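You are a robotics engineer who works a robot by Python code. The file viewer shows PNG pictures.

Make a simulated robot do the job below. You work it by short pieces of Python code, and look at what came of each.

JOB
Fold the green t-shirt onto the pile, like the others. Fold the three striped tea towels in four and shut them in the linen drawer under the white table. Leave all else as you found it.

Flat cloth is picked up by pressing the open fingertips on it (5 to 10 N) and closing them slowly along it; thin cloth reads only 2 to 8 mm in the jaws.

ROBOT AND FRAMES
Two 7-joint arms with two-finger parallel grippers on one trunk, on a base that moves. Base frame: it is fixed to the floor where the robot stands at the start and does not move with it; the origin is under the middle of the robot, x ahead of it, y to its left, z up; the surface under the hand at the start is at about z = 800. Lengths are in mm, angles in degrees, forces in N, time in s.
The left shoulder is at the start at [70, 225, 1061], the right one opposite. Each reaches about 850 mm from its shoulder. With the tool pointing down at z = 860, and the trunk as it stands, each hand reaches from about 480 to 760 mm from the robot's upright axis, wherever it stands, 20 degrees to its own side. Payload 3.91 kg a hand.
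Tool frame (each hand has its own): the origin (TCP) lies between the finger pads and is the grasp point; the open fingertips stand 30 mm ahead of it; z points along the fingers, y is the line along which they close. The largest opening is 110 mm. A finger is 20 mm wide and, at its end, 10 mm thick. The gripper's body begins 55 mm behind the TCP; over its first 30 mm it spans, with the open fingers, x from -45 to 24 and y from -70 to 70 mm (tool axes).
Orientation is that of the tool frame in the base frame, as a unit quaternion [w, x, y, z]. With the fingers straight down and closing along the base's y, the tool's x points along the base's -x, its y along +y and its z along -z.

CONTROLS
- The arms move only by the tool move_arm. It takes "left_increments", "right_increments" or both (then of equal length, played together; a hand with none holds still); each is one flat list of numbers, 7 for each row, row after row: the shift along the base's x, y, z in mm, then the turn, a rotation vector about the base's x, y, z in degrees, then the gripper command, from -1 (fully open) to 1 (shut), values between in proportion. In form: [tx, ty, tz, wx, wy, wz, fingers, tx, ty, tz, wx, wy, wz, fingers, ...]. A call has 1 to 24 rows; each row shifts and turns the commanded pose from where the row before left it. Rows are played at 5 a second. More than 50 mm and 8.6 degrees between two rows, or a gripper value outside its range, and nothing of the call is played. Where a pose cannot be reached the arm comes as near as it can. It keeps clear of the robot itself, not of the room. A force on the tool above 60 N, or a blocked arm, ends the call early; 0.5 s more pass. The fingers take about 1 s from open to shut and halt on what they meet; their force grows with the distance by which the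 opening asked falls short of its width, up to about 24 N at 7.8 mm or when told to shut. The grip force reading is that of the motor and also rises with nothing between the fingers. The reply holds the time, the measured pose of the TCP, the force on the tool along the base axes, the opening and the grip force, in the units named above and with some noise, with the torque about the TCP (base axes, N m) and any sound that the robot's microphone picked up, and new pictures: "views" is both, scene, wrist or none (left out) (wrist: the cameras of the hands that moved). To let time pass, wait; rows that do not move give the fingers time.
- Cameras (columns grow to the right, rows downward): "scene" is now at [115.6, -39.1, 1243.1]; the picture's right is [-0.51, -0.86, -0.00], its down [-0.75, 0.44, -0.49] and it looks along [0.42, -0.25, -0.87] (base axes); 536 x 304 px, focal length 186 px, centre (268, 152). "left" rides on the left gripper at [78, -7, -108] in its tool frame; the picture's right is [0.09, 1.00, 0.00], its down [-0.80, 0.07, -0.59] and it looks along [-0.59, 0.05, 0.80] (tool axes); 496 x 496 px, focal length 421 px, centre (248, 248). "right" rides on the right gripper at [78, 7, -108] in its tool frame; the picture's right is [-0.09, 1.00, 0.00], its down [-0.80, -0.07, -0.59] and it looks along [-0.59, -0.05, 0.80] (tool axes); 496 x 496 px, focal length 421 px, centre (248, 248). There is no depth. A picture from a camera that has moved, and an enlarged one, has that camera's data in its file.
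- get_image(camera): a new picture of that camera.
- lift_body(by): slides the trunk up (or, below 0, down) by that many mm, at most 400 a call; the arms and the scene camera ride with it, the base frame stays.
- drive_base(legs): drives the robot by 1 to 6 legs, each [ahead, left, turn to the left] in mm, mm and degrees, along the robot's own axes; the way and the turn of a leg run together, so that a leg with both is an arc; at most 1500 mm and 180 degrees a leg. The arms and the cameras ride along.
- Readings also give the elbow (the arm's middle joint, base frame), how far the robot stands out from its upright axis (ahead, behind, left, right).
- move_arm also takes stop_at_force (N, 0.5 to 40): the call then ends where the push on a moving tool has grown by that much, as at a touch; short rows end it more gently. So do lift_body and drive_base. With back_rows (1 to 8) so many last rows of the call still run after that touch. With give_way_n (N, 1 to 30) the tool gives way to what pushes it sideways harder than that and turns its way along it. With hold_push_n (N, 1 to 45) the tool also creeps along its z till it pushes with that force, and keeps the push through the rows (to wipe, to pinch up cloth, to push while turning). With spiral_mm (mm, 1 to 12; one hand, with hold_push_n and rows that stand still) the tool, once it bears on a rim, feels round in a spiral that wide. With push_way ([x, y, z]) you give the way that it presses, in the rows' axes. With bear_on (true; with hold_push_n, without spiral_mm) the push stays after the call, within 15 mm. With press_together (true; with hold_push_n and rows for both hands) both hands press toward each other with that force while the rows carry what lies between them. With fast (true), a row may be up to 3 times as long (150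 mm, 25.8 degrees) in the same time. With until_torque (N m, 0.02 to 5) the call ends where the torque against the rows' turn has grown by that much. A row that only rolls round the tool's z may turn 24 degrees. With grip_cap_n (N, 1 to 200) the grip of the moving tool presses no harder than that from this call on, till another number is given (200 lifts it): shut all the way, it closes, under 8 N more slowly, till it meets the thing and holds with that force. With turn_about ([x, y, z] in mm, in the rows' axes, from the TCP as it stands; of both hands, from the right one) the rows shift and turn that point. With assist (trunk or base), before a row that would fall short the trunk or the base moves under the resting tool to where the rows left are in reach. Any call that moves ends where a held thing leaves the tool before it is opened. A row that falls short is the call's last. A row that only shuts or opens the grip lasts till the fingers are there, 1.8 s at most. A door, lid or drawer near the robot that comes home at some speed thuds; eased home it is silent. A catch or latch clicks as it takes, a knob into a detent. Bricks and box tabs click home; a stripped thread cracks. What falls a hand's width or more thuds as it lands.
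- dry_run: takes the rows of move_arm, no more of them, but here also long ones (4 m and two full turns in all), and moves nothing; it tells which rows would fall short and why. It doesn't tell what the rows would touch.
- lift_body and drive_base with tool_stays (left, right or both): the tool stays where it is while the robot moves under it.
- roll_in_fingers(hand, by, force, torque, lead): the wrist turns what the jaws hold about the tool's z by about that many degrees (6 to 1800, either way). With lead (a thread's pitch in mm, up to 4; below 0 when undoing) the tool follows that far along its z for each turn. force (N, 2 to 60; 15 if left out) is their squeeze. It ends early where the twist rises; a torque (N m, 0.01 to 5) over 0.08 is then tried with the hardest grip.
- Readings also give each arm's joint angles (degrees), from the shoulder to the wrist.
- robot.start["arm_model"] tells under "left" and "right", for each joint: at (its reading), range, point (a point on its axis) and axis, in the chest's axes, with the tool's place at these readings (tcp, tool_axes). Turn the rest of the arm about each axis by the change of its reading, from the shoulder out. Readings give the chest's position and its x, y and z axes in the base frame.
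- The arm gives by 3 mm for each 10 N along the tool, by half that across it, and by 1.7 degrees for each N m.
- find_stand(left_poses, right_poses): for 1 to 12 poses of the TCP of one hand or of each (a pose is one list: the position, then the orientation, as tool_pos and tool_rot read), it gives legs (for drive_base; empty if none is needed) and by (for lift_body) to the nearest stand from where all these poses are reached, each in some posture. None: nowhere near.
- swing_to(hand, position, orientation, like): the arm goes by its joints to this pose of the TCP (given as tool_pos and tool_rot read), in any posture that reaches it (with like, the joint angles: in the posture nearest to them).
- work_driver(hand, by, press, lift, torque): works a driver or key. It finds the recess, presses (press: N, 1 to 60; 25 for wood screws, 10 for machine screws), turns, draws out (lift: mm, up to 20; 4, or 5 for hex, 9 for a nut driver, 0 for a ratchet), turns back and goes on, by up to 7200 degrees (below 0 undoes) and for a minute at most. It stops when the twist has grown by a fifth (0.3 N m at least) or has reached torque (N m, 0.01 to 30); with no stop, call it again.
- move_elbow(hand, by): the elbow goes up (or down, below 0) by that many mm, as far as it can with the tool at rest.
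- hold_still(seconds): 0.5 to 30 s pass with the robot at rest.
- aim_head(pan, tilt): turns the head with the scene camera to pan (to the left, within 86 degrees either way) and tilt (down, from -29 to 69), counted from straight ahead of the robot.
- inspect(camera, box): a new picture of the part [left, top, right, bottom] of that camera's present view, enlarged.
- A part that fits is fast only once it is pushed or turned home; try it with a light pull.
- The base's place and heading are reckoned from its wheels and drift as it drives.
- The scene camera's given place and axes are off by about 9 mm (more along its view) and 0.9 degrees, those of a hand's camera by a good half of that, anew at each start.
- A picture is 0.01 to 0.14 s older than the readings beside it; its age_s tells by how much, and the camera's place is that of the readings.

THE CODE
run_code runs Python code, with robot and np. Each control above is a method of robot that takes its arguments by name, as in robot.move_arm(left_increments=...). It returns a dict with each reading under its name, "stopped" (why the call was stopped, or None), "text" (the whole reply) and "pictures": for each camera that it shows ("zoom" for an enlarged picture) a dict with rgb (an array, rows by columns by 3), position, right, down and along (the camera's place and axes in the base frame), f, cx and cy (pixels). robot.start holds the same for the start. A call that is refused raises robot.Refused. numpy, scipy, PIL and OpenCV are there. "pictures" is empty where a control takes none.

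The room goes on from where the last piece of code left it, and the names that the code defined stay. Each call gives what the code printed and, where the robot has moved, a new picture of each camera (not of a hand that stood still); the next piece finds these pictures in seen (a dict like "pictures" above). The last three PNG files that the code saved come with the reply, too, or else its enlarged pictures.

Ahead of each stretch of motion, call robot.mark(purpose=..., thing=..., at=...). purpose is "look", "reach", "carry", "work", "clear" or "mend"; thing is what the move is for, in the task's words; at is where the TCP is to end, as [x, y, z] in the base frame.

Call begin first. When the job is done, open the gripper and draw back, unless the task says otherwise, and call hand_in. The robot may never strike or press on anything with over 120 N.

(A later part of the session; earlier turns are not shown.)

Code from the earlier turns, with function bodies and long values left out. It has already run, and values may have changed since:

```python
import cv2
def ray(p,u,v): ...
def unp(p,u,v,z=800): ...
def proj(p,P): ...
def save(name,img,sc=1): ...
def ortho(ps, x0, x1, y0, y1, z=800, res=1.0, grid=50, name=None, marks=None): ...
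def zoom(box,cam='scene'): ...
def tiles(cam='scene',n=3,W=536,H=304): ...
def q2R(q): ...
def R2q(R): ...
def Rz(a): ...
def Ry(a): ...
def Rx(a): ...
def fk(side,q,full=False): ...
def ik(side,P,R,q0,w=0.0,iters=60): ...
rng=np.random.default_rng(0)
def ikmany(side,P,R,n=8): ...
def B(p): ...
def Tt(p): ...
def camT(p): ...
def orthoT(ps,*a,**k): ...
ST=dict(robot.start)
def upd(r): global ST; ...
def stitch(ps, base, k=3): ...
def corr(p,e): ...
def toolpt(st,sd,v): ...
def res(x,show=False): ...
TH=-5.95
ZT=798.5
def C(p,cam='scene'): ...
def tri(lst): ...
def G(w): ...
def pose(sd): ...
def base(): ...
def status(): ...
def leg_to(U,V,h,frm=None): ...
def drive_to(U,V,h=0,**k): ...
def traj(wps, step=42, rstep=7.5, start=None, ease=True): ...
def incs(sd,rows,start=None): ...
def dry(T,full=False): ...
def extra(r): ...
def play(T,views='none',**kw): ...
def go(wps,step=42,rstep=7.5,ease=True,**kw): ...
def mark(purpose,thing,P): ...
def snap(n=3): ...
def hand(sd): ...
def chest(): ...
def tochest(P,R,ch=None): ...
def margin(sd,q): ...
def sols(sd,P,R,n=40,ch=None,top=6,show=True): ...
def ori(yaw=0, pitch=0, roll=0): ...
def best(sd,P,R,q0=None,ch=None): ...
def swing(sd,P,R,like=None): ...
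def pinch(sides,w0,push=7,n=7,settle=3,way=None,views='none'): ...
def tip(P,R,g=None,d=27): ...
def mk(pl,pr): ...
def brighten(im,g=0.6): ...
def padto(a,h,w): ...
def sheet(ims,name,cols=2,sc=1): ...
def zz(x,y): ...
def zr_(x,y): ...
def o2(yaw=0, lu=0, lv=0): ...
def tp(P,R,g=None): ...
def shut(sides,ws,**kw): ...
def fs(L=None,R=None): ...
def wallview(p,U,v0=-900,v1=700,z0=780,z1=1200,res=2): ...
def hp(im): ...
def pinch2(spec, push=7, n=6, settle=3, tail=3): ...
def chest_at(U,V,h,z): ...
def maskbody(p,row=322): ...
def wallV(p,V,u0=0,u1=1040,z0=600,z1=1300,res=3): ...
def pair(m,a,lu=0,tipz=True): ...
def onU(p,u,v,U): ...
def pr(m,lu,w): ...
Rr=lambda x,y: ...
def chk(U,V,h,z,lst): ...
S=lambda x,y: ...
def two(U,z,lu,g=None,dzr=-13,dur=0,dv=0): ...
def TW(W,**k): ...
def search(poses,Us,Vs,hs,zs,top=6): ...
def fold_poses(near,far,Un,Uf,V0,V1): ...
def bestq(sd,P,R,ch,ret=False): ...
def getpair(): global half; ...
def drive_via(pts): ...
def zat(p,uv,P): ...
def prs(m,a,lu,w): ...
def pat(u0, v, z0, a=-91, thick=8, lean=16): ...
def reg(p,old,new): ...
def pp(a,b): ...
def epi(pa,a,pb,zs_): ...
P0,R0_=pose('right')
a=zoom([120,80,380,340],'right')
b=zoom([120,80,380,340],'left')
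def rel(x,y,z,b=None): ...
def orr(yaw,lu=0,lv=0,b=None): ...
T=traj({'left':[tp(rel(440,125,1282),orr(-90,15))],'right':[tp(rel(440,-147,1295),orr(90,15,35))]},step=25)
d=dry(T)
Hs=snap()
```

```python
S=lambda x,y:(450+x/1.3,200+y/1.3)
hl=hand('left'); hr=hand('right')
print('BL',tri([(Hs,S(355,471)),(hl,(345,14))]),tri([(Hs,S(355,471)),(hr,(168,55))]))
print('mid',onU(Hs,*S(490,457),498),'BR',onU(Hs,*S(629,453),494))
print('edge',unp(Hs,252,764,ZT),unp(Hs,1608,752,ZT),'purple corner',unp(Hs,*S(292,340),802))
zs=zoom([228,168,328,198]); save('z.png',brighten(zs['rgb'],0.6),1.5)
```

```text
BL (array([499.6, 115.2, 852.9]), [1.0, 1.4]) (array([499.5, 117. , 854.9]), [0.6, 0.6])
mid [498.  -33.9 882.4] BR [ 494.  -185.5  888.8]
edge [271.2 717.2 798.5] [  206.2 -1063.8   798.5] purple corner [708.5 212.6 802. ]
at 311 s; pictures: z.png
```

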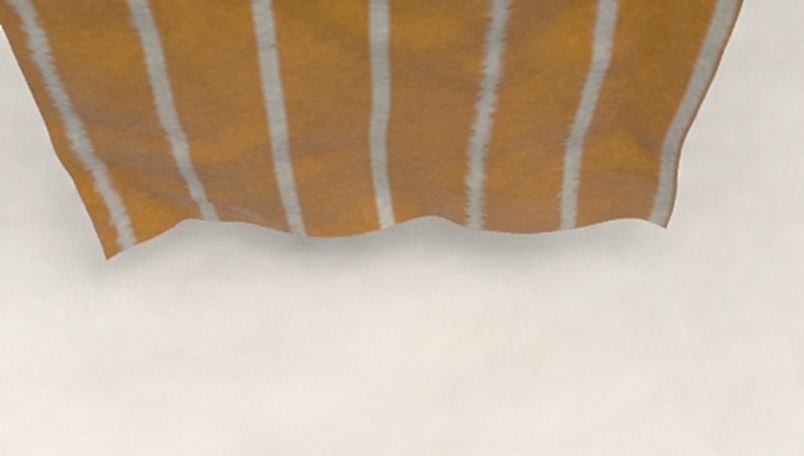

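```python
OFF=np.zeros(3)
def Tp(p): return Tt(p)+OFF
def Bp(p): return B(np.array(p,float)-OFF)
def pose(sd): return Tp(ST[sd+'_tool_pos']), Rz(-TH)@q2R(ST[sd+'_tool_rot'])
def base():
    x,y,h=ST['robot x, y, heading']; p=Tp([x,y,0]); return np.array([p[0],p[1],h-TH])
def chest(): return Tp(ST['chest position']), Rz(-TH)@np.array(ST['chest axes']).T
def camT(p):
    q=dict(p); q['position']=Tp(p['position'])
    for k in ['right','down','along']: q[k]=Tt(p[k])
    return q
def mark(purpose,thing,P): robot.mark(purpose=purpose,thing=thing,at=[float(a) for a in Bp(P)])
def edgefit(p,axis,c,span,w=60):
    # bright-to-dark table edge; axis 0: near edge (U=c), axis 1: left edge (V=c)
    pts=[]; g=cv2.GaussianBlur(p['rgb'].min(2).astype(np.float32),(0,0),0.8)
    for s in np.arange(span[0],span[1],25.):
        t=np.arange(-w,w,0.5); P=np.zeros((len(t),3)); P[:,2]=ZT; P[:,axis]=c+t*(1 if axis==0 else -1); P[:,1-axis]=s
        uv=proj(p,P).astype(np.float32)
        if uv.min()<2 or uv[:,0].max()>g.shape[1]-2 or uv[:,1].max()>g.shape[0]-2: continue
        v=cv2.remap(g,uv[None,:,0]-.5,uv[None,:,1]-.5,cv2.INTER_LINEAR)[0]; top=np.median(v[-30:])
        if top<120: continue
        i=np.where(v<top*0.9)[0]
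        if len(i) and 5<i[-1]<len(t)-25: pts.append(P[i[-1],:2])
    pts=np.array(pts); x_=pts[:,1-axis]; y_=pts[:,axis]; bestk=None
    for _ in range(300):
        i,j=rng.choice(len(pts),2,replace=False); k=(y_[i]-y_[j])/(x_[i]-x_[j]); m=np.abs(y_-y_[i]-k*(x_-x_[i]))<2.5
        if abs(k)<0.1 and (bestk is None or m.sum()>bestk.sum()): bestk=m
    return np.polyfit(x_[bestk],y_[bestk],1),int(bestk.sum()),len(pts)
def rezero(p,span=(-450,700),left=True):
    global TH,OFF
    (k,c0),n,N=edgefit(p,0,243,span); a=-np.degrees(np.arctan(k)); print('near edge',round(a,2),round(c0,1),n,N)
    v=0.; tv=0.
    if left:
        (k2,c2),n,N=edgefit(p,1,732,(300,980)); v=c2+k2*(c0+k*c2); tv=732; print('left edge',round(np.degrees(np.arctan(k2)),2),round(v,1),n,N)
    Pb=Bp([c0+k*v,v,0]); TH+=a; OFF=np.array([243,tv,0])-Tt(Pb); OFF[2]=0
rezero(Hs); status()
```

```text
near edge 2.87 299.1 19 46
left edge -2.03 718.2 28 28
left P [ 447.8  131.9 1312.7] z [ 0.26 -0.03 -0.97] y [-0.96  0.09 -0.26] w 1.9 gf 24.4 F [ 0.3 -1.3 -0.6] q [ 136   37 -115  124  -72   18  -96]
right P [ 422.5 -154.6 1321. ] z [ 0.26  0.56 -0.79] y [ 0.96 -0.08  0.25] w 1.9 gf 23.7 F [0.2 4.7 0.8] q [ 133   72 -118  126  -54   26 -120]
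base [ 6.3 48.2 -5.3] chest z 1438.5 t 307.5 stopped None
at 311 s; pictures: none, as the robot has not moved
```

```python
TH=-5.95; OFF=np.zeros(3)
def edgefit(p,axis,c,ss,w=60):
    pts=[]; g=cv2.GaussianBlur(p['rgb'].min(2).astype(np.float32),(0,0),0.8)
    for s in ss:
        t=np.arange(-w,w,0.5); P=np.zeros((len(t),3)); P[:,2]=ZT; P[:,axis]=c+t*(1 if axis==0 else -1); P[:,1-axis]=s
        uv=proj(p,P).astype(np.float32)
        if uv.min()<2 or uv[:,0].max()>g.shape[1]-2 or uv[:,1].max()>g.shape[0]-2: continue
        v=cv2.remap(g,uv[None,:,0]-.5,uv[None,:,1]-.5,cv2.INTER_LINEAR)[0]; top=np.median(v[-30:])
        if top<120: continue
        i=np.where(v<top*0.9)[0]
        if len(i) and 5<i[-1]<len(t)-25: pts.append(P[i[-1],:2])
    pts=np.array(pts); x_=pts[:,1-axis]; y_=pts[:,axis]; bestk=None
    for _ in range(400):
        i,j=rng.choice(len(pts),2,replace=False); k=(y_[i]-y_[j])/(x_[i]-x_[j]); m=np.abs(y_-y_[i]-k*(x_-x_[i]))<2.0
        if abs(k)<0.1 and (bestk is None or m.sum()>bestk.sum()): bestk=m
    return np.polyfit(x_[bestk],y_[bestk],1),int(bestk.sum()),len(pts)
def rezero(p,ss,apply=True):
    global TH,OFF
    (k,c0),n,N=edgefit(p,0,243,ss); a=-np.degrees(np.arctan(k)); print('near edge',round(a,2),round(c0,1),n,N)
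    (k2,c2),n,N=edgefit(p,1,732,np.arange(300,980,25.)); v=c2+k2*(c0+k*c2); a2=np.degrees(np.arctan(k2)); print('left edge',round(a2,2),round(v,1),n,N)
    if apply and abs(a-a2)<0.7:
        Pb=Bp([c0+k*v,v,0]); TH+=(a+a2)/2; OFF=np.array([243,732,0])-Tt(Pb); OFF[2]=0; print('applied')
rezero(Hs,np.r_[np.arange(-1050,-500,25.),np.arange(480,700,20.)]); status()
```

```text
near edge -1.98 245.9 26 32
left edge -2.03 717.9 28 28
applied
left P [ 490.5  151.6 1312.7] z [ 0.26 -0.   -0.97] y [-0.97  0.01 -0.26] w 1.9 gf 24.4 F [ 0.4 -1.3 -0.6] q [ 136   37 -115  124  -72   18  -96]
right P [ 489.6 -136.1 1321. ] z [ 0.21  0.58 -0.79] y [0.97 0.   0.25] w 1.9 gf 23.7 F [-0.2  4.7  0.8] q [ 133   72 -118  126  -54   26 -120]
base [57.7 30.6 -0.4] chest z 1438.5 t 307.5 stopped None
at 311 s; pictures: none, as the robot has not moved
```

```python
mark('work','orange striped tea towel',[345,151,958])
VL=151; VR=-117.5
def two(U,z,lu,g=None,dzr=10,dur=0,dv=0,lv=35):
    return tp([U,VL+dv,z],o2(-90,lu),g),tp([U+dur,VR+dv,z+dzr],o2(90,lu,lv),g)
W=[two(610,1280,22),two(672,1268,26),two(664,1238,26),two(610,1198,22),two(515,1123,18),two(418,1038,12),two(353,958,6),two(343,928,2)]
T=TW(W,step=34); d=dry(T)
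if 'every row' in d['text']:
    play(TW(W[:2],step=32)); play(TW(W[2:],step=32)); status()
    Hs=snap(); _=ortho(Hs,250,800,-300,300,z=800,res=0.7,name='o.png')
```

```text
dry 21 rows: every row is in reach
>> left joints allow a turn about the tool's z of: [70.0, -290.0] | right joints allow a turn about the tool's z of: [320.0, -50.0]
>> left joints allow a turn about the tool's z of: [80.0, -290.0] | right joints allow a turn about the tool's z of: [330.0, -30.0]
left P [341.  151.4 957.4] z [ 0.04  0.   -1.  ] y [-1.   -0.   -0.04] w 1.9 gf 23.5 F [-1.5 -0.3 -0.7] q [  78   31 -127  117  -54  -30 -100]
right P [ 341.8 -134.4  962.1] z [ 0.03  0.57 -0.82] y [ 1.   -0.    0.04] w 1.9 gf 23.6 F [-0.7  1.6  0.4] q [  68   68 -125  116  -18   -1 -150]
base [57.8 30.6 -0.3] chest z 1437.6 t 316.9 stopped None
at 317 s; pictures: scene, right, left, o.png
```

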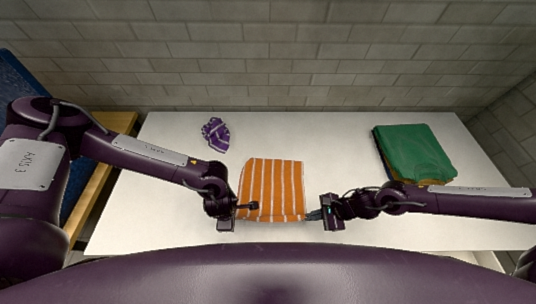

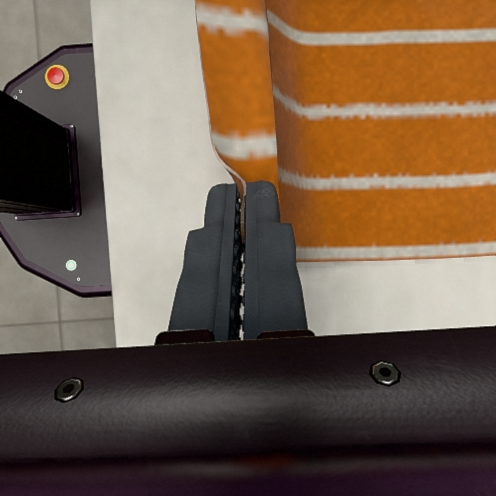

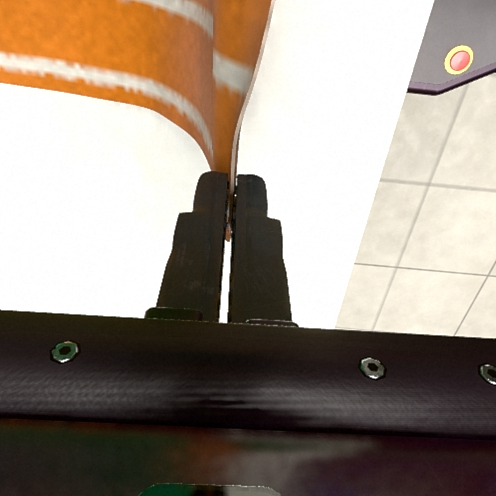

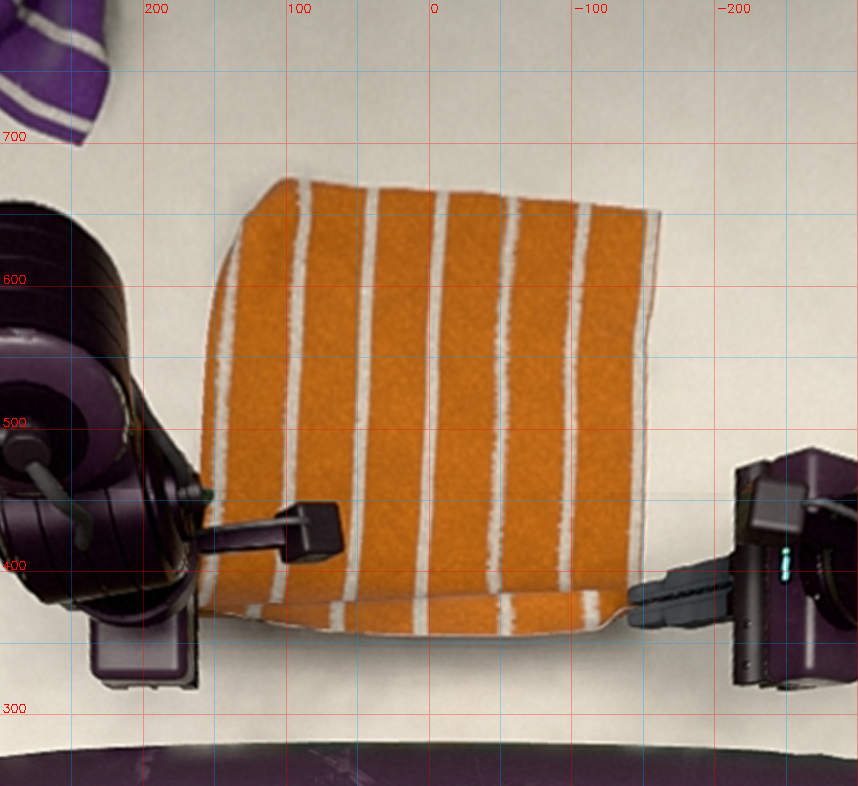

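```python
zs=zoom([228,146,268,182]); save('z.png',brighten(zs['rgb'],0.8),1.5)
```

```text
at 317 s; pictures: z.png
```

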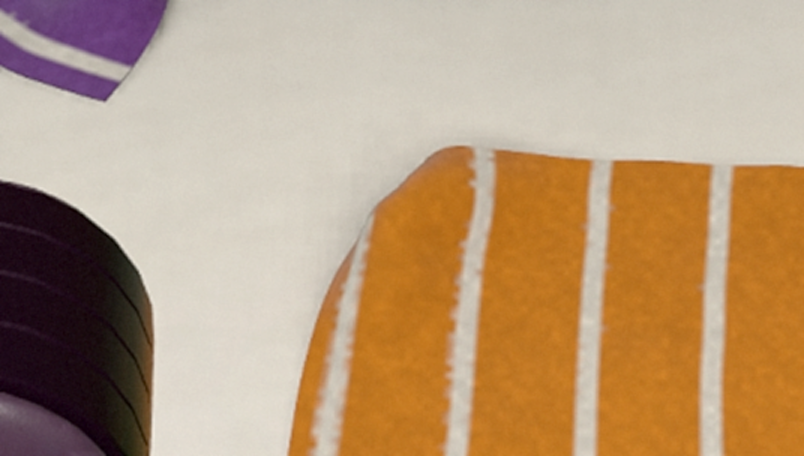

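```python
mark('mend','orange striped tea towel',[243,151,958])
b=base(); r=drive_to(b[0]-100,b[1],0); extra(r); status()
Hs=snap(); _=ortho(Hs,200,750,-300,300,z=800,res=0.7,name='o.png')
```

```text
left P [239.2 153.8 958.1] z [ 0.04 -0.   -1.  ] y [-1.   -0.01 -0.04] w 1.9 gf 24.1 F [-1.2 -1.4 -0.1] q [  78   31 -127  117  -54  -29 -100]
right P [ 241.2 -131.9  962.3] z [ 0.03  0.57 -0.82] y [1.   0.   0.04] w 1.9 gf 24.4 F [-1.1  3.   1.8] q [  68   68 -125  116  -18   -1 -149]
base [-45.5  30.4  -0. ] chest z 1437.6 t 318.8 stopped None
at 319 s; pictures: scene, right, left, o.png
```

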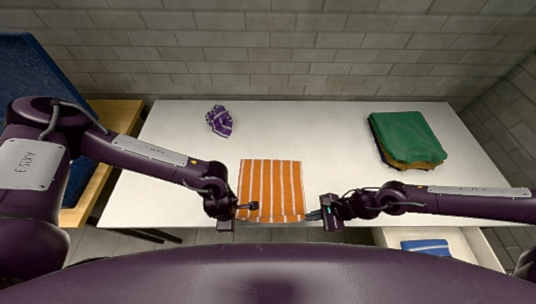

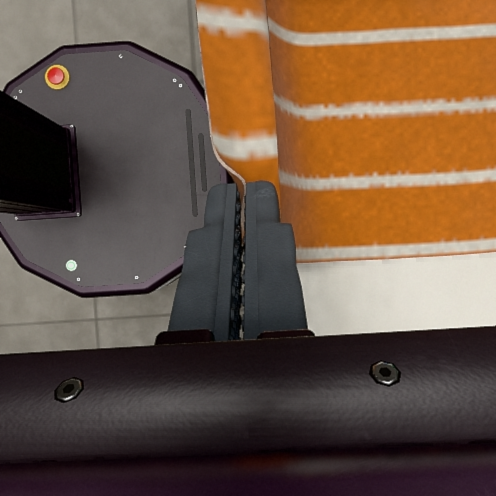

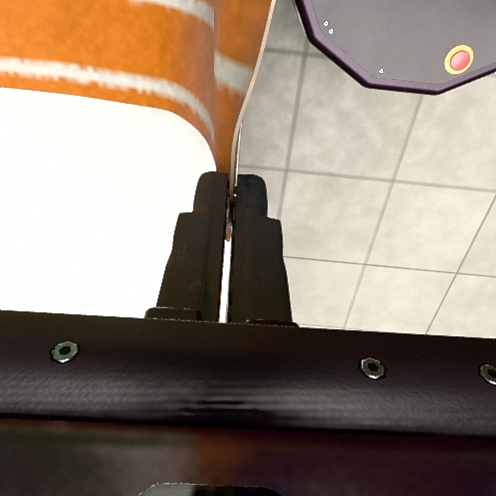

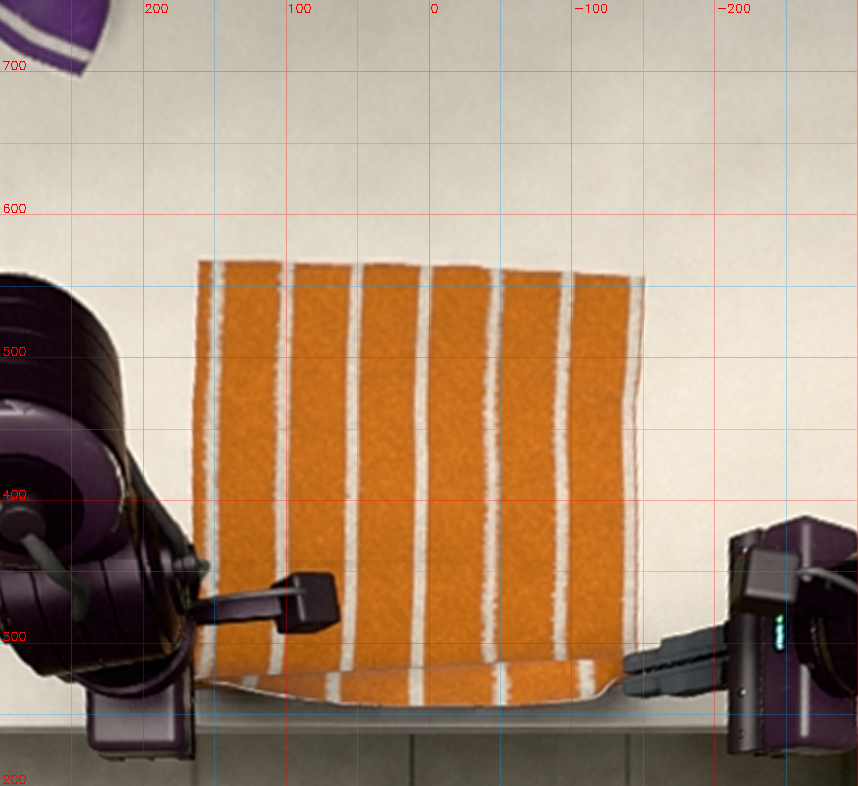

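```python
mark('work','orange striped tea towel',[545,148,840])
VL=152; VR=-116
W=[two(270,912,-5,dzr=8),two(320,895,-14,dv=-1,dur=2,dzr=6)]
T=TW(W,step=30); d=dry(T); play(T)
b=base(); r=drive_to(b[0]+160,b[1],0); extra(r)
for l in [-32,-26,-20]:
    W=[two(500,870,(l-14)/2,dv=-3,dur=4,dzr=4,lv=32),two(518,838,l,dv=-4,dur=5,dzr=2,lv=30)]
    T=TW(W,step=22); d=dry(T)
    if 'every row' in d['text']: play(T); break
status()
Hs=snap(); _=ortho(Hs,300,650,-230,230,z=802,res=0.55,name='o.png')
```

```text
dry 5 rows: every row is in reach
>> left joints allow a turn about the tool's z of: [70.0, -300.0] | right joints allow a turn about the tool's z of: [330.0, -50.0]
dry 5 rows: every row is in reach
>> left joints allow a turn about the tool's z of: [40.0, -320.0] | right joints allow a turn about the tool's z of: [340.0, -60.0]
left P [534.4 147.  862.6] z [-0.53 -0.   -0.85] y [-0.85 -0.    0.53] w 1.9 gf 24.2 F [-1.2 -0.3 -2.1] q [  63   -5 -139   30  -64   44 -136]
right P [ 535.5 -134.9  862.7] z [-0.46  0.5  -0.74] y [ 0.85  0.   -0.53] w 1.9 gf 24.5 F [-0.2  1.1  0.7] q [  63   21 -128   47  -42   51 -134]
base [127.   32.6   0.1] chest z 1437.6 t 325.2 stopped None
at 325 s; pictures: scene, right, left, o.png
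```

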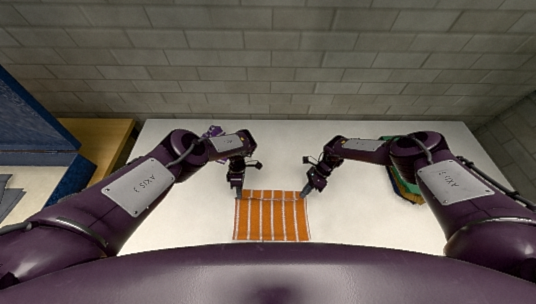

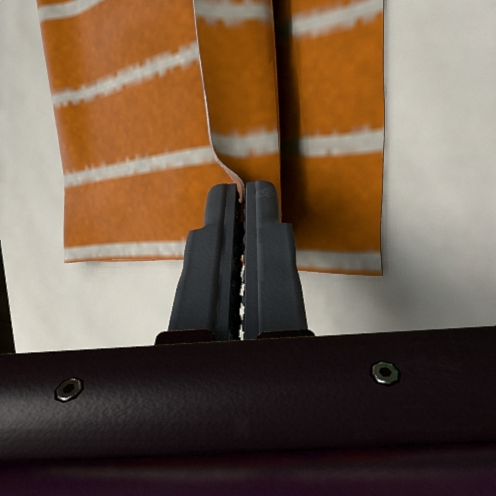

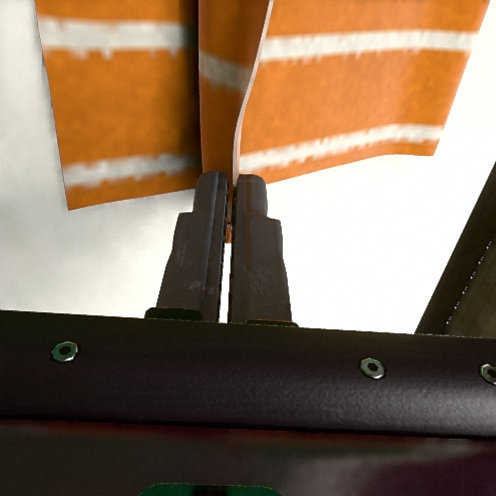

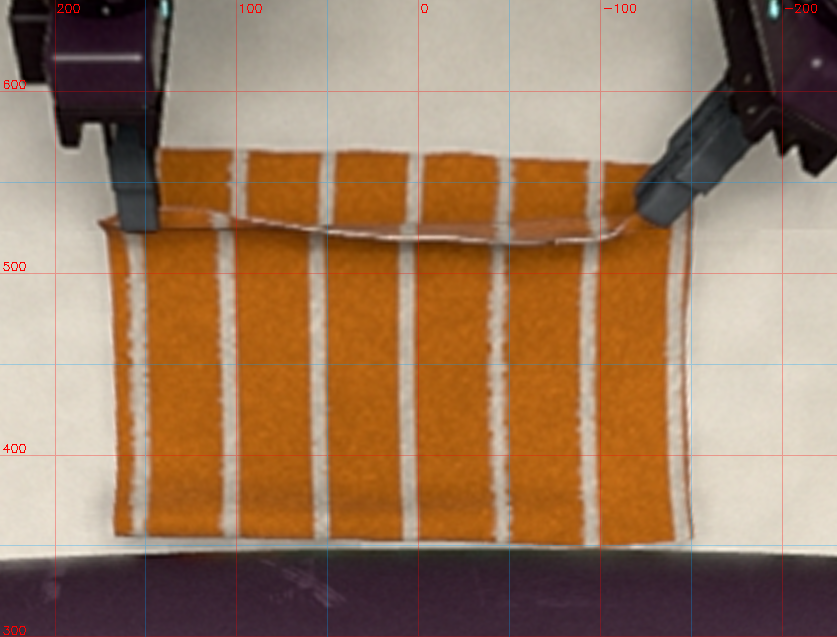

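```python
W=[two(536,818,-32,dv=-7,dur=3,dzr=0,lv=28)]
T=TW(W,step=12); d=dry(T); play(T)
mark('clear','orange striped tea towel',[560,145,880])
W=[two(537,817,-31,G(18),dv=-7,dur=3,dzr=1,lv=28),two(543,818,-27,G(26),dv=-7,dur=3,dzr=1,lv=26),two(556,820,-20,G(28),dv=-7,dur=3,dzr=1,lv=24),two(568,828,-13,G(30),dv=-7,dur=3,dzr=1,lv=21),two(570,852,-6,G(32),dv=-7,dur=3,dzr=1,lv=18)]
T={'left':[w[0] for w in W],'right':[w[1] for w in W]}; d=dry(T)
if 'every row' in d['text']: play(T)
status()
Hs=snap(); _=ortho(Hs,300,650,-230,230,z=802,res=0.55,name='o.png')
```

```text
dry 4 rows: left hand would fall short: row 2, 3, 4 (row 2: joint 3 at its end (1 is at the shoulder); short by 6.0 mm and 0.0 degrees; another posture of the arm reaches the last pose; with assist the robot looks for a place from which the rows are in reach)
>> left hand out of reach, approached as far as the arm can: row 2 (row 2: joint 3 at its end (1 is at the shoulder); short by 6.0 mm and 0.0 degrees) | left joints allow a turn about the tool's z of: [40.0, -310.0] | right joints allow a turn about the tool's z of: [320.0, -60.0]
off left [-12.2   1.4  13.4]
off right [-7.9  1.9 10.5]
dry 5 rows: left hand would fall short: row 1 (row 1: joint 3 at its end (1 is at the shoulder); short by 19.0 mm and 1.0 degrees; another posture of the arm reaches the last pose; with assist the robot looks for a place from which the rows are in reach)
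left P [539.7 146.4 856.8] z [-0.53 -0.   -0.85] y [-0.85 -0.    0.53] w 1.9 gf 24.0 F [-0.3 -1.3 -1.9] q [  61   -8 -145   24  -62   50 -135]
right P [ 545.2 -135.1  851. ] z [-0.47  0.48 -0.74] y [ 0.85 -0.   -0.53] w 1.9 gf 24.0 F [-0.1  2.4  0.4] q [  61   16 -131   38  -40   56 -134]
base [127.   32.6   0.1] chest z 1437.5 t 326.1 stopped None
at 326 s; pictures: scene, right, left, o.png
```

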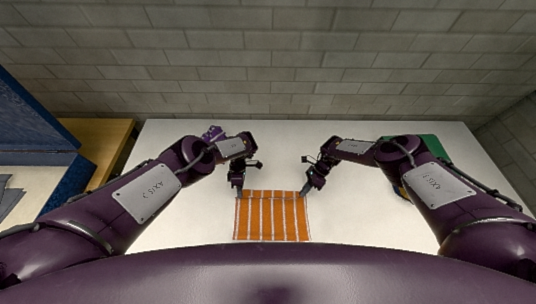

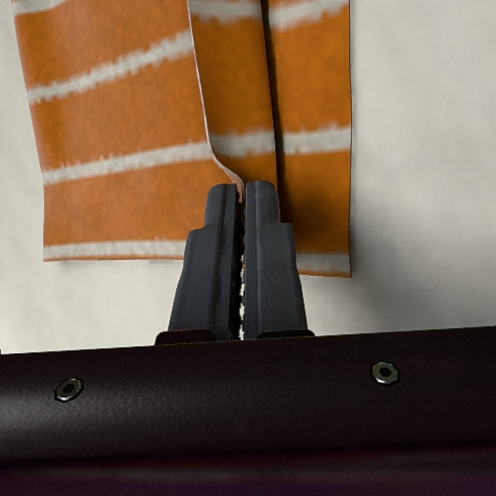

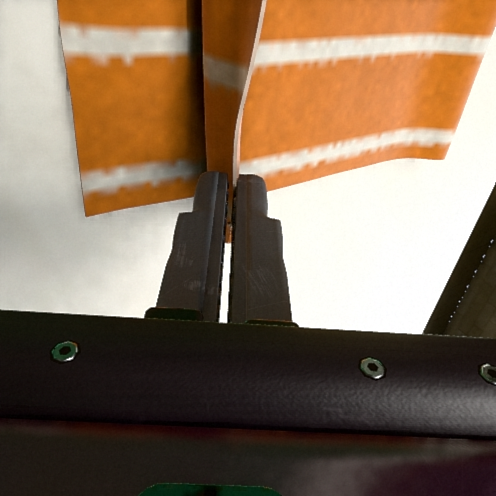

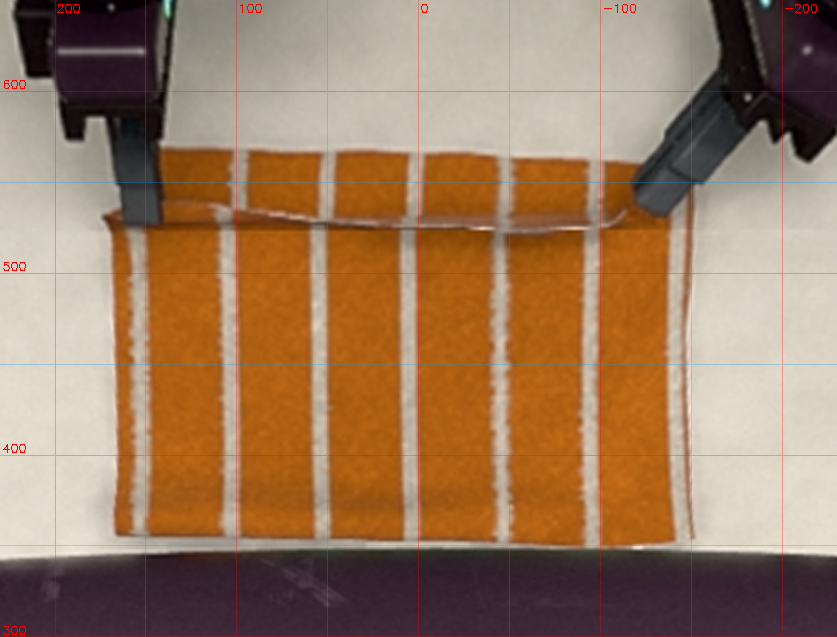

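```python
def run(T,**k):
    d=dry(T)
    if 'every row' not in d['text']: raise RuntimeError('not in reach')
    return play(T,**k)
r=upd(robot.lift_body(by=-60,tool_stays='both')); extra(r)
W=[two(535,818,-30,dv=-7,dur=4,dzr=0,lv=28)]
run(TW(W,step=12))
mark('clear','orange striped tea towel',[570,145,880])
W=[two(536,817,-29,G(18),dv=-7,dur=4,dzr=1,lv=28),two(542,818,-26,G(26),dv=-7,dur=4,dzr=1,lv=26),two(555,820,-20,G(28),dv=-7,dur=3,dzr=1,lv=24),two(567,828,-13,G(30),dv=-7,dur=3,dzr=1,lv=21),two(570,852,-6,G(32),dv=-7,dur=3,dzr=1,lv=18)]
run({'left':[w[0] for w in W],'right':[w[1] for w in W]})
status()
Hs=snap(); _=ortho(Hs,300,650,-230,230,z=802,res=0.55,name='o.png')
```

```text
dry 3 rows: every row is in reach
>> left joints allow a turn about the tool's z of: [50.0, -320.0] | right joints allow a turn about the tool's z of: [340.0, -60.0]
dry 5 rows: every row is in reach
>> left joints allow a turn about the tool's z of: [70.0, -310.0] | right joints allow a turn about the tool's z of: [330.0, -50.0]
left P [571.6 146.4 881.5] z [-0.1   0.   -0.99] y [-0.99  0.    0.1 ] w 32.6 gf 0.0 F [ 0.4  1.2 -0.1] q [  79   20 -120   79  -58    0 -120]
right P [ 575.2 -132.   881.6] z [-0.1   0.31 -0.95] y [ 0.99  0.   -0.1 ] w 33.0 gf 0.1 F [ 0.1  1.6 -0.1] q [  79   38 -123   84  -40   11 -131]
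base [127.   32.6   0.1] chest z 1377.8 t 331.1 stopped None
at 331 s; pictures: scene, right, left, o.png
```

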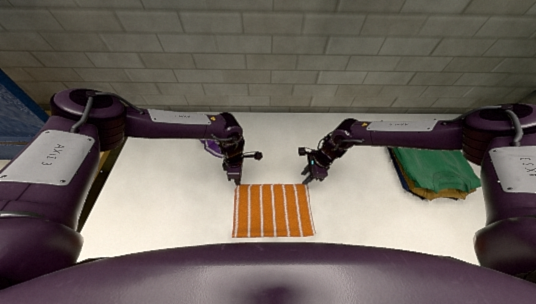

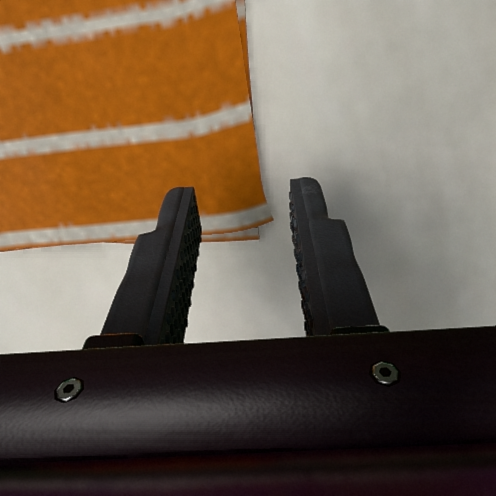

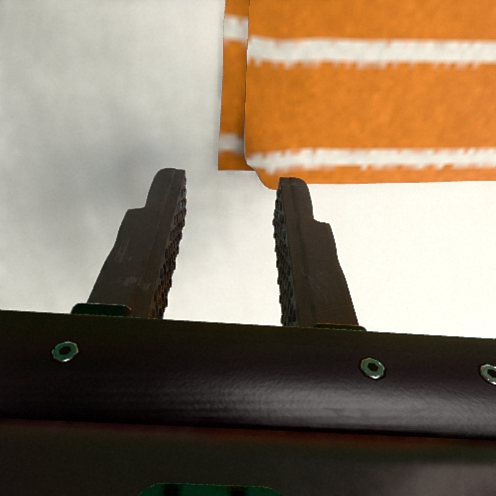

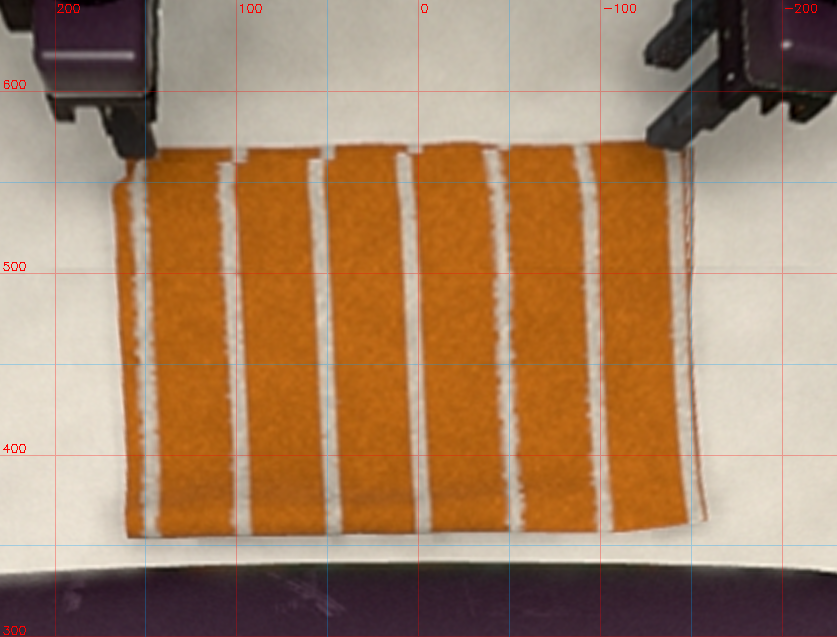

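```python
mark('reach','orange striped tea towel',[369,148,832])
r=drive_to(65,-75,26); extra(r); status()
Hs=snap(); _=ortho(Hs,300,650,-230,230,z=802,res=0.55,name='o.png')
```

```text
left P [409.9 222.8 881.7] z [-0.09 -0.04 -0.99] y [-0.89 -0.44  0.1 ] w 32.6 gf 0.0 F [-0.5  1.4 -1.2] q [  79   20 -120   79  -58    0 -120]
right P [537.8 -25.1 881.5] z [-0.23  0.23 -0.95] y [ 0.89  0.44 -0.1 ] w 33.0 gf 0.0 F [-1.4  1.   0.7] q [  79   37 -123   84  -41   12 -131]
base [ 60.4 -79.5  26.9] chest z 1377.8 t 332.6 stopped None
at 333 s; pictures: scene, right, left, o.png
```

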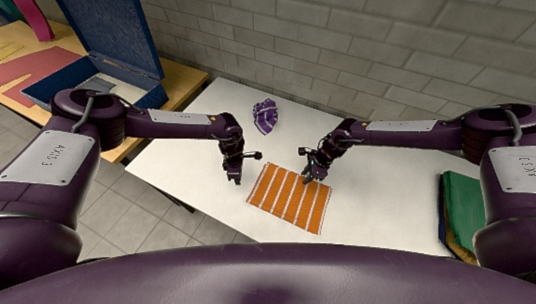

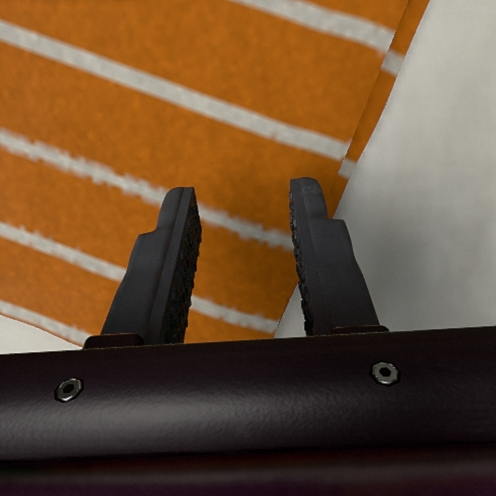

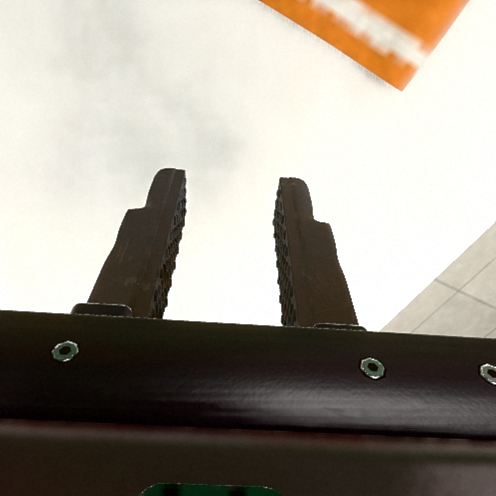

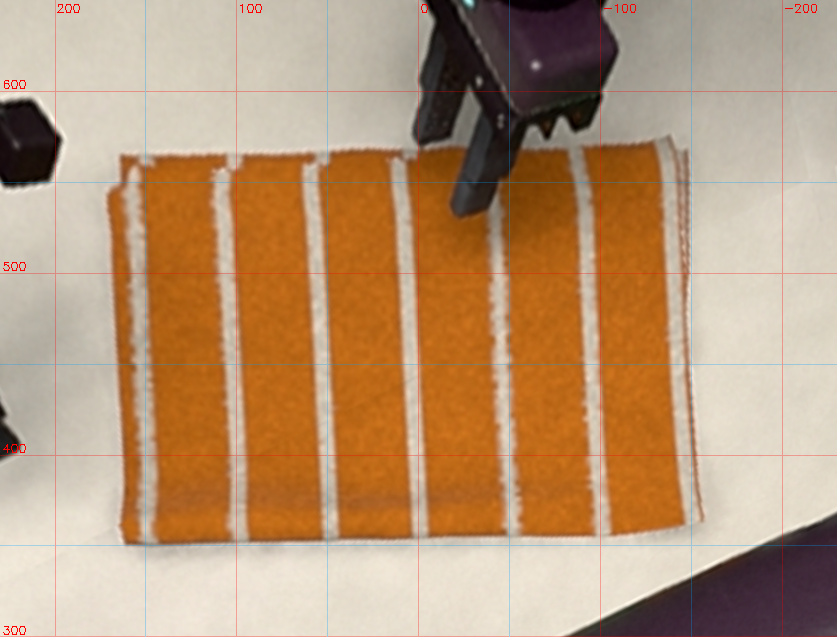

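```python
Re=o2(2,0,-4)
run(traj({'left':[tp([366,152,845],Re,G(38)),tp([366,150,803],Re)],'right':[tp([543,153,845],Re,G(42)),tp([543,155,803],Re)]},rstep=8.4,step=24))
status(); a=hand('left'); b=hand('right')
pinch2({'left':(38,[0,-14,0]),'right':(42,[0,-16,0])},push=6,n=5); status()
sheet([brighten(a['rgb'][60:330,100:400],0.8),brighten(b['rgb'][60:330,100:400],0.6)],'s.png',sc=1.3)
```

```text
dry 17 rows: every row is in reach
>> left joints allow a turn about the tool's z of: [140.0, -360.0] | right joints allow a turn about the tool's z of: [90.0, -100.0]
left P [365.8 152.7 833. ] z [-0.   -0.07 -1.  ] y [ 0.03 -1.    0.07] w 38.7 gf 0.1 F [0.4 1.8 0. ] q [  62   24 -108   85  -56  -20  -56]
right P [542.6 158.  832.5] z [-0.   -0.07 -1.  ] y [ 0.03 -1.    0.07] w 41.9 gf 0.1 F [ 0.   0.5 -0.2] q [ 45  -9 -39  26 -46 -64 -79]
base [ 60.5 -79.3  26.9] chest z 1378.4 t 338.8 stopped None
>> left joints allow a turn about the tool's z of: [140.0, -360.0] | right joints allow a turn about the tool's z of: [110.0, -120.0]
left P [366.6 138.  832.4] z [ 0.01 -0.07 -1.  ] y [ 0.03 -1.    0.07] w 7.4 gf 4.9 F [1.3 2.4 4.5] q [  61   22 -108   85  -56  -21  -55]
right P [542.5 142.3 837.2] z [-0.   -0.07 -1.  ] y [ 0.04 -1.    0.07] w 2.6 gf 24.3 F [-1.9 -1.5 12.5] q [ 43  -6 -38  32 -51 -65 -76]
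base [ 60.5 -79.4  26.8] chest z 1378.5 t 341.7 stopped None
tile 300 270
at 342 s; pictures: scene, right, left, s.png
```

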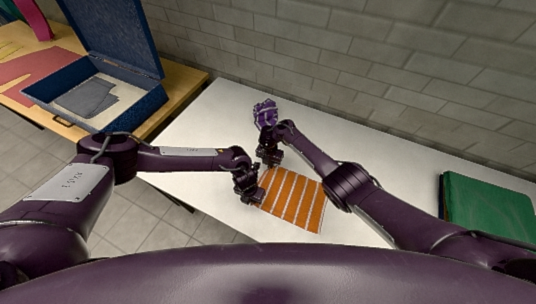

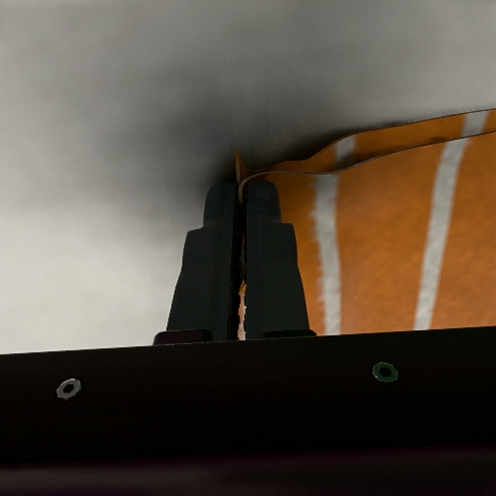

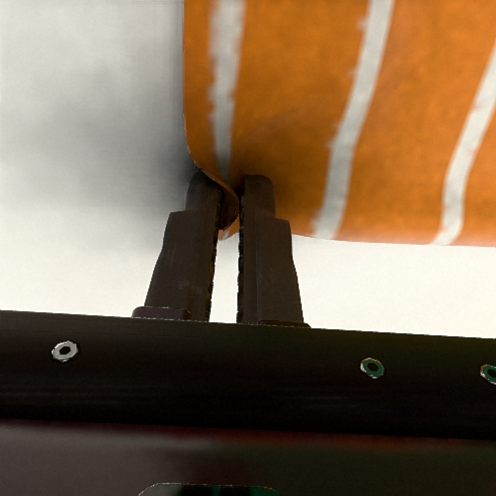

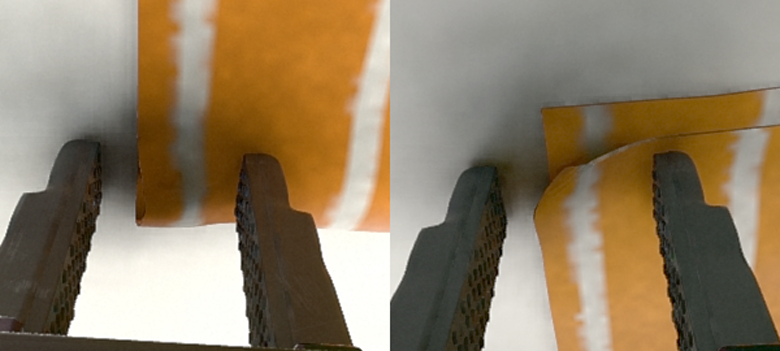

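```python
mark('work','orange striped tea towel',[372,-115,840])
run(traj({'left':[tp([367,126,832],o2(2,0,-1)),tp([368,84,868],o2(2,0,5))],'right':[tp([542,130,834],o2(2,0,-1)),tp([542,88,868],o2(2,0,5))]},step=28))
status()
z=zoom([240,160,330,240]); save('z.png',brighten(z['rgb'],0.8),1.5)
```

```text
dry 5 rows: every row is in reach
>> left joints allow a turn about the tool's z of: [160.0, -210.0] | right joints allow a turn about the tool's z of: [230.0, -180.0]
off right [ 0.1 -0.6 -6.1]
left P [367.   81.6 895.4] z [-0.01  0.08 -1.  ] y [ 0.03 -1.   -0.08] w 2.6 gf 24.1 F [ 0.6  1.9 -1.5] q [  67   10 -106   91  -74  -26  -32]
right P [542.1  84.8 891.8] z [ 0.    0.08 -1.  ] y [ 0.03 -1.   -0.08] w 2.6 gf 24.1 F [-0.2  1.2  0.5] q [ 29   5 -24  64 -78 -71 -58]
base [ 60.5 -79.3  26.9] chest z 1376.8 t 343.9 stopped None
at 344 s; pictures: scene, right, left, z.png
```

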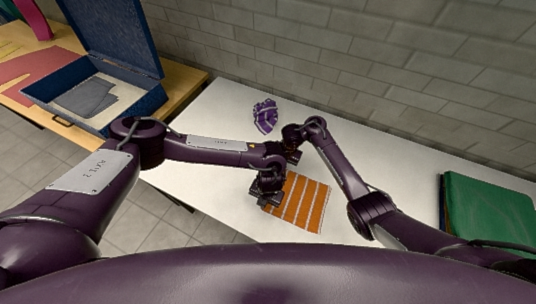

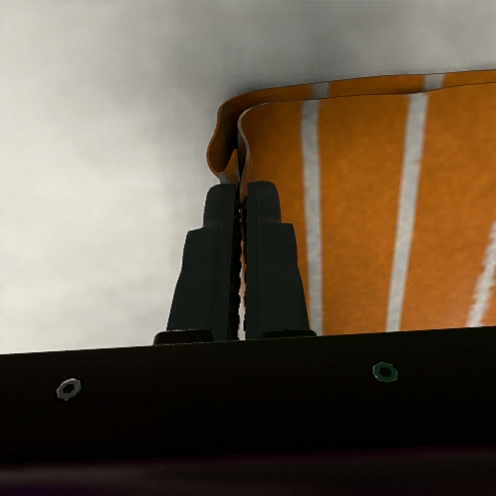

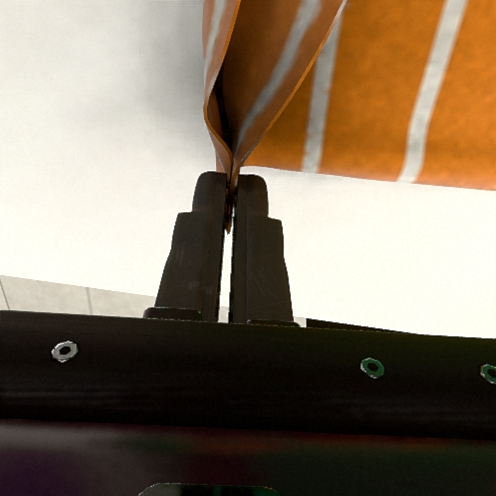

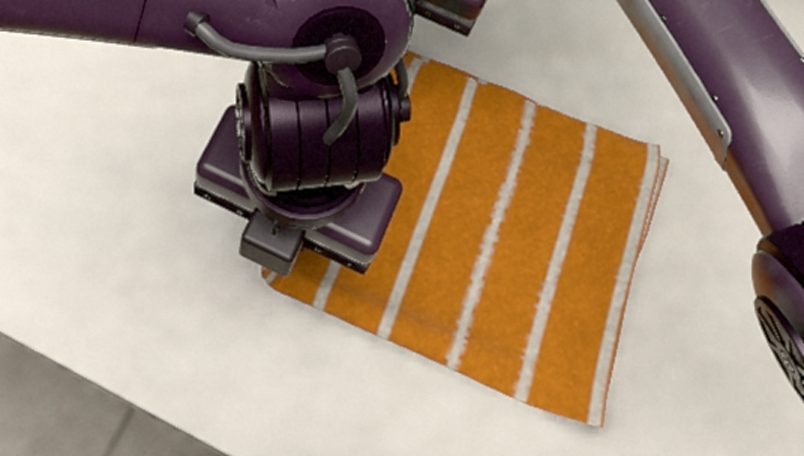

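```python
b=base(); r=drive_to(b[0]+4,b[1]-122,b[2]); extra(r)
run(traj({'left':[tp([373,-80,852],o2(2,0,10)),tp([375,-108,828],o2(2,0,13))],'right':[tp([546,-73,852],o2(2,0,13)),tp([547,-99,828],o2(2,0,20))]},step=24))
status()
def handmap(x0,x1,y0,y1,z=803,name='o.png',res=0.5):
    hl=hand('left'); hr=hand('right'); hr['rgb']=brighten(hr['rgb'],0.6)
    ortho([maskbody(hr,330),maskbody(hl,315)],x0,x1,y0,y1,z=z,res=res,grid=25,name=name); return hl,hr
hl,hr=handmap(330,620,-220,50)
```

```text
dry 5 rows: every row is in reach
>> left joints allow a turn about the tool's z of: [80.0, -200.0] | right joints allow a turn about the tool's z of: [130.0, -170.0]
left P [ 375.3 -113.   856.8] z [ 0.    0.22 -0.97] y [ 0.03 -0.97 -0.22] w 2.6 gf 23.6 F [-0.4  1.4  0.8] q [  65  -13 -117   72  -74  -24  -24]
right P [ 547.2 -107.5  856.4] z [ 0.    0.34 -0.94] y [ 0.04 -0.94 -0.34] w 2.6 gf 23.9 F [-0.7 -0.3  0.2] q [ 14  20 -21  79 -63 -48 -74]
base [  57.4 -204.7   26.9] chest z 1377.5 t 347.6 stopped None
at 348 s; pictures: scene, right, left, o.png
```

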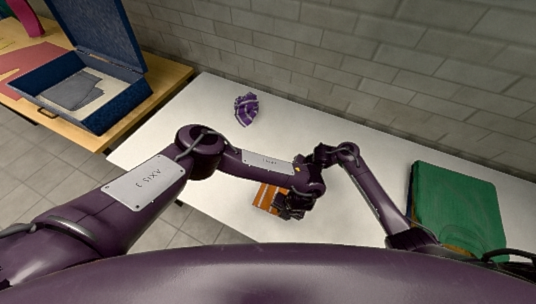

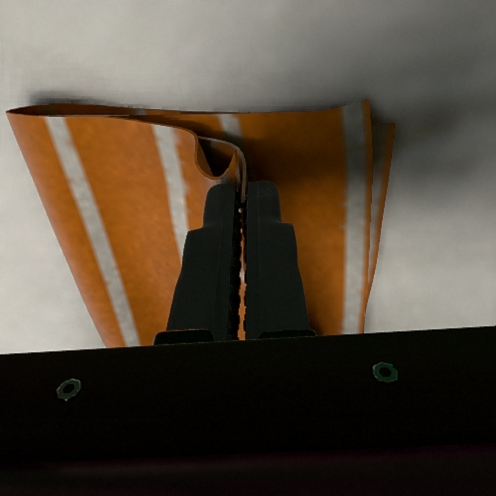

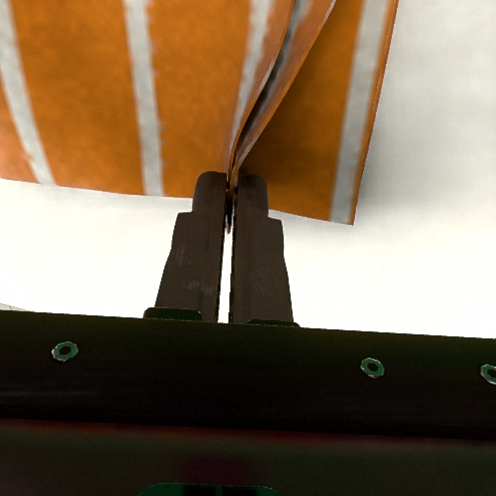

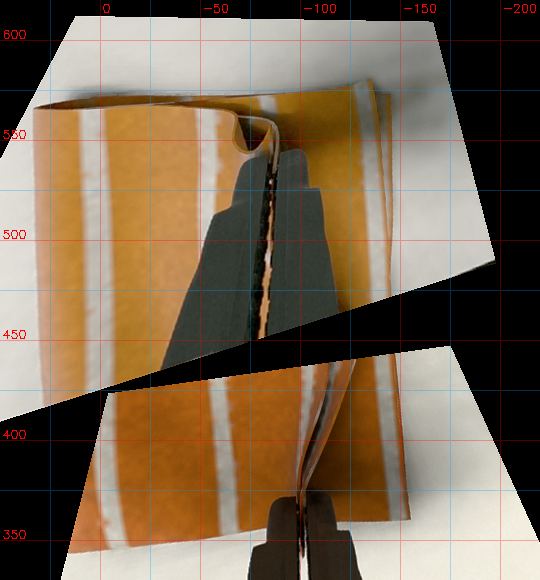

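```python
run(traj({'left':[tp([376,-125,812],o2(2,0,12))],'right':[tp([548,-119,812],o2(2,0,20))]},step=10))
mark('clear','orange striped tea towel',[376,-160,866])
def patV(U,V,l0):
    return [tp([U,V-3,813],o2(2,0,l0-1),G(20)),tp([U,V-9,821],o2(2,0,l0*.75),G(28)),tp([U,V-19,824],o2(2,0,l0*.5),G(30)),tp([U,V-30,820],o2(2,0,l0*.25),G(30)),tp([U,V-37,812],o2(2,0,1),G(30)),tp([U,V-38,807],o2(2,0,0),G(30)),tp([U,V-38,807],o2(2,0,0),G(30)),tp([U,V-34,822],o2(2,0,2),G(36)),tp([U,V-24,838],o2(2,0,4),G(46))]
run({'left':patV(376,-125,12),'right':patV(548,-119,20)}); status()
hl,hr=handmap(330,620,-220,50)
```

```text
dry 4 rows: every row is in reach
>> left joints allow a turn about the tool's z of: [40.0, -230.0] | right joints allow a turn about the tool's z of: [140.0, -160.0]
dry 9 rows: every row is in reach
>> left joints allow a turn about the tool's z of: [100.0, -210.0] | right joints allow a turn about the tool's z of: [240.0, -130.0]
left P [ 375.5 -151.3  866.5] z [ 0.    0.07 -1.  ] y [ 0.03 -1.   -0.07] w 45.8 gf 0.1 F [-0.2  0.2 -0.4] q [  64  -10 -114   76  -69  -22  -26]
right P [ 548.3 -145.6  867.8] z [ 0.    0.07 -1.  ] y [ 0.03 -1.   -0.07] w 46.4 gf 0.1 F [0.9 0.7 0.2] q [ 19  18 -20  76 -82 -65 -59]
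base [  57.4 -204.7   26.9] chest z 1377.0 t 351.3 stopped None
at 351 s; pictures: scene, right, left, o.png
```

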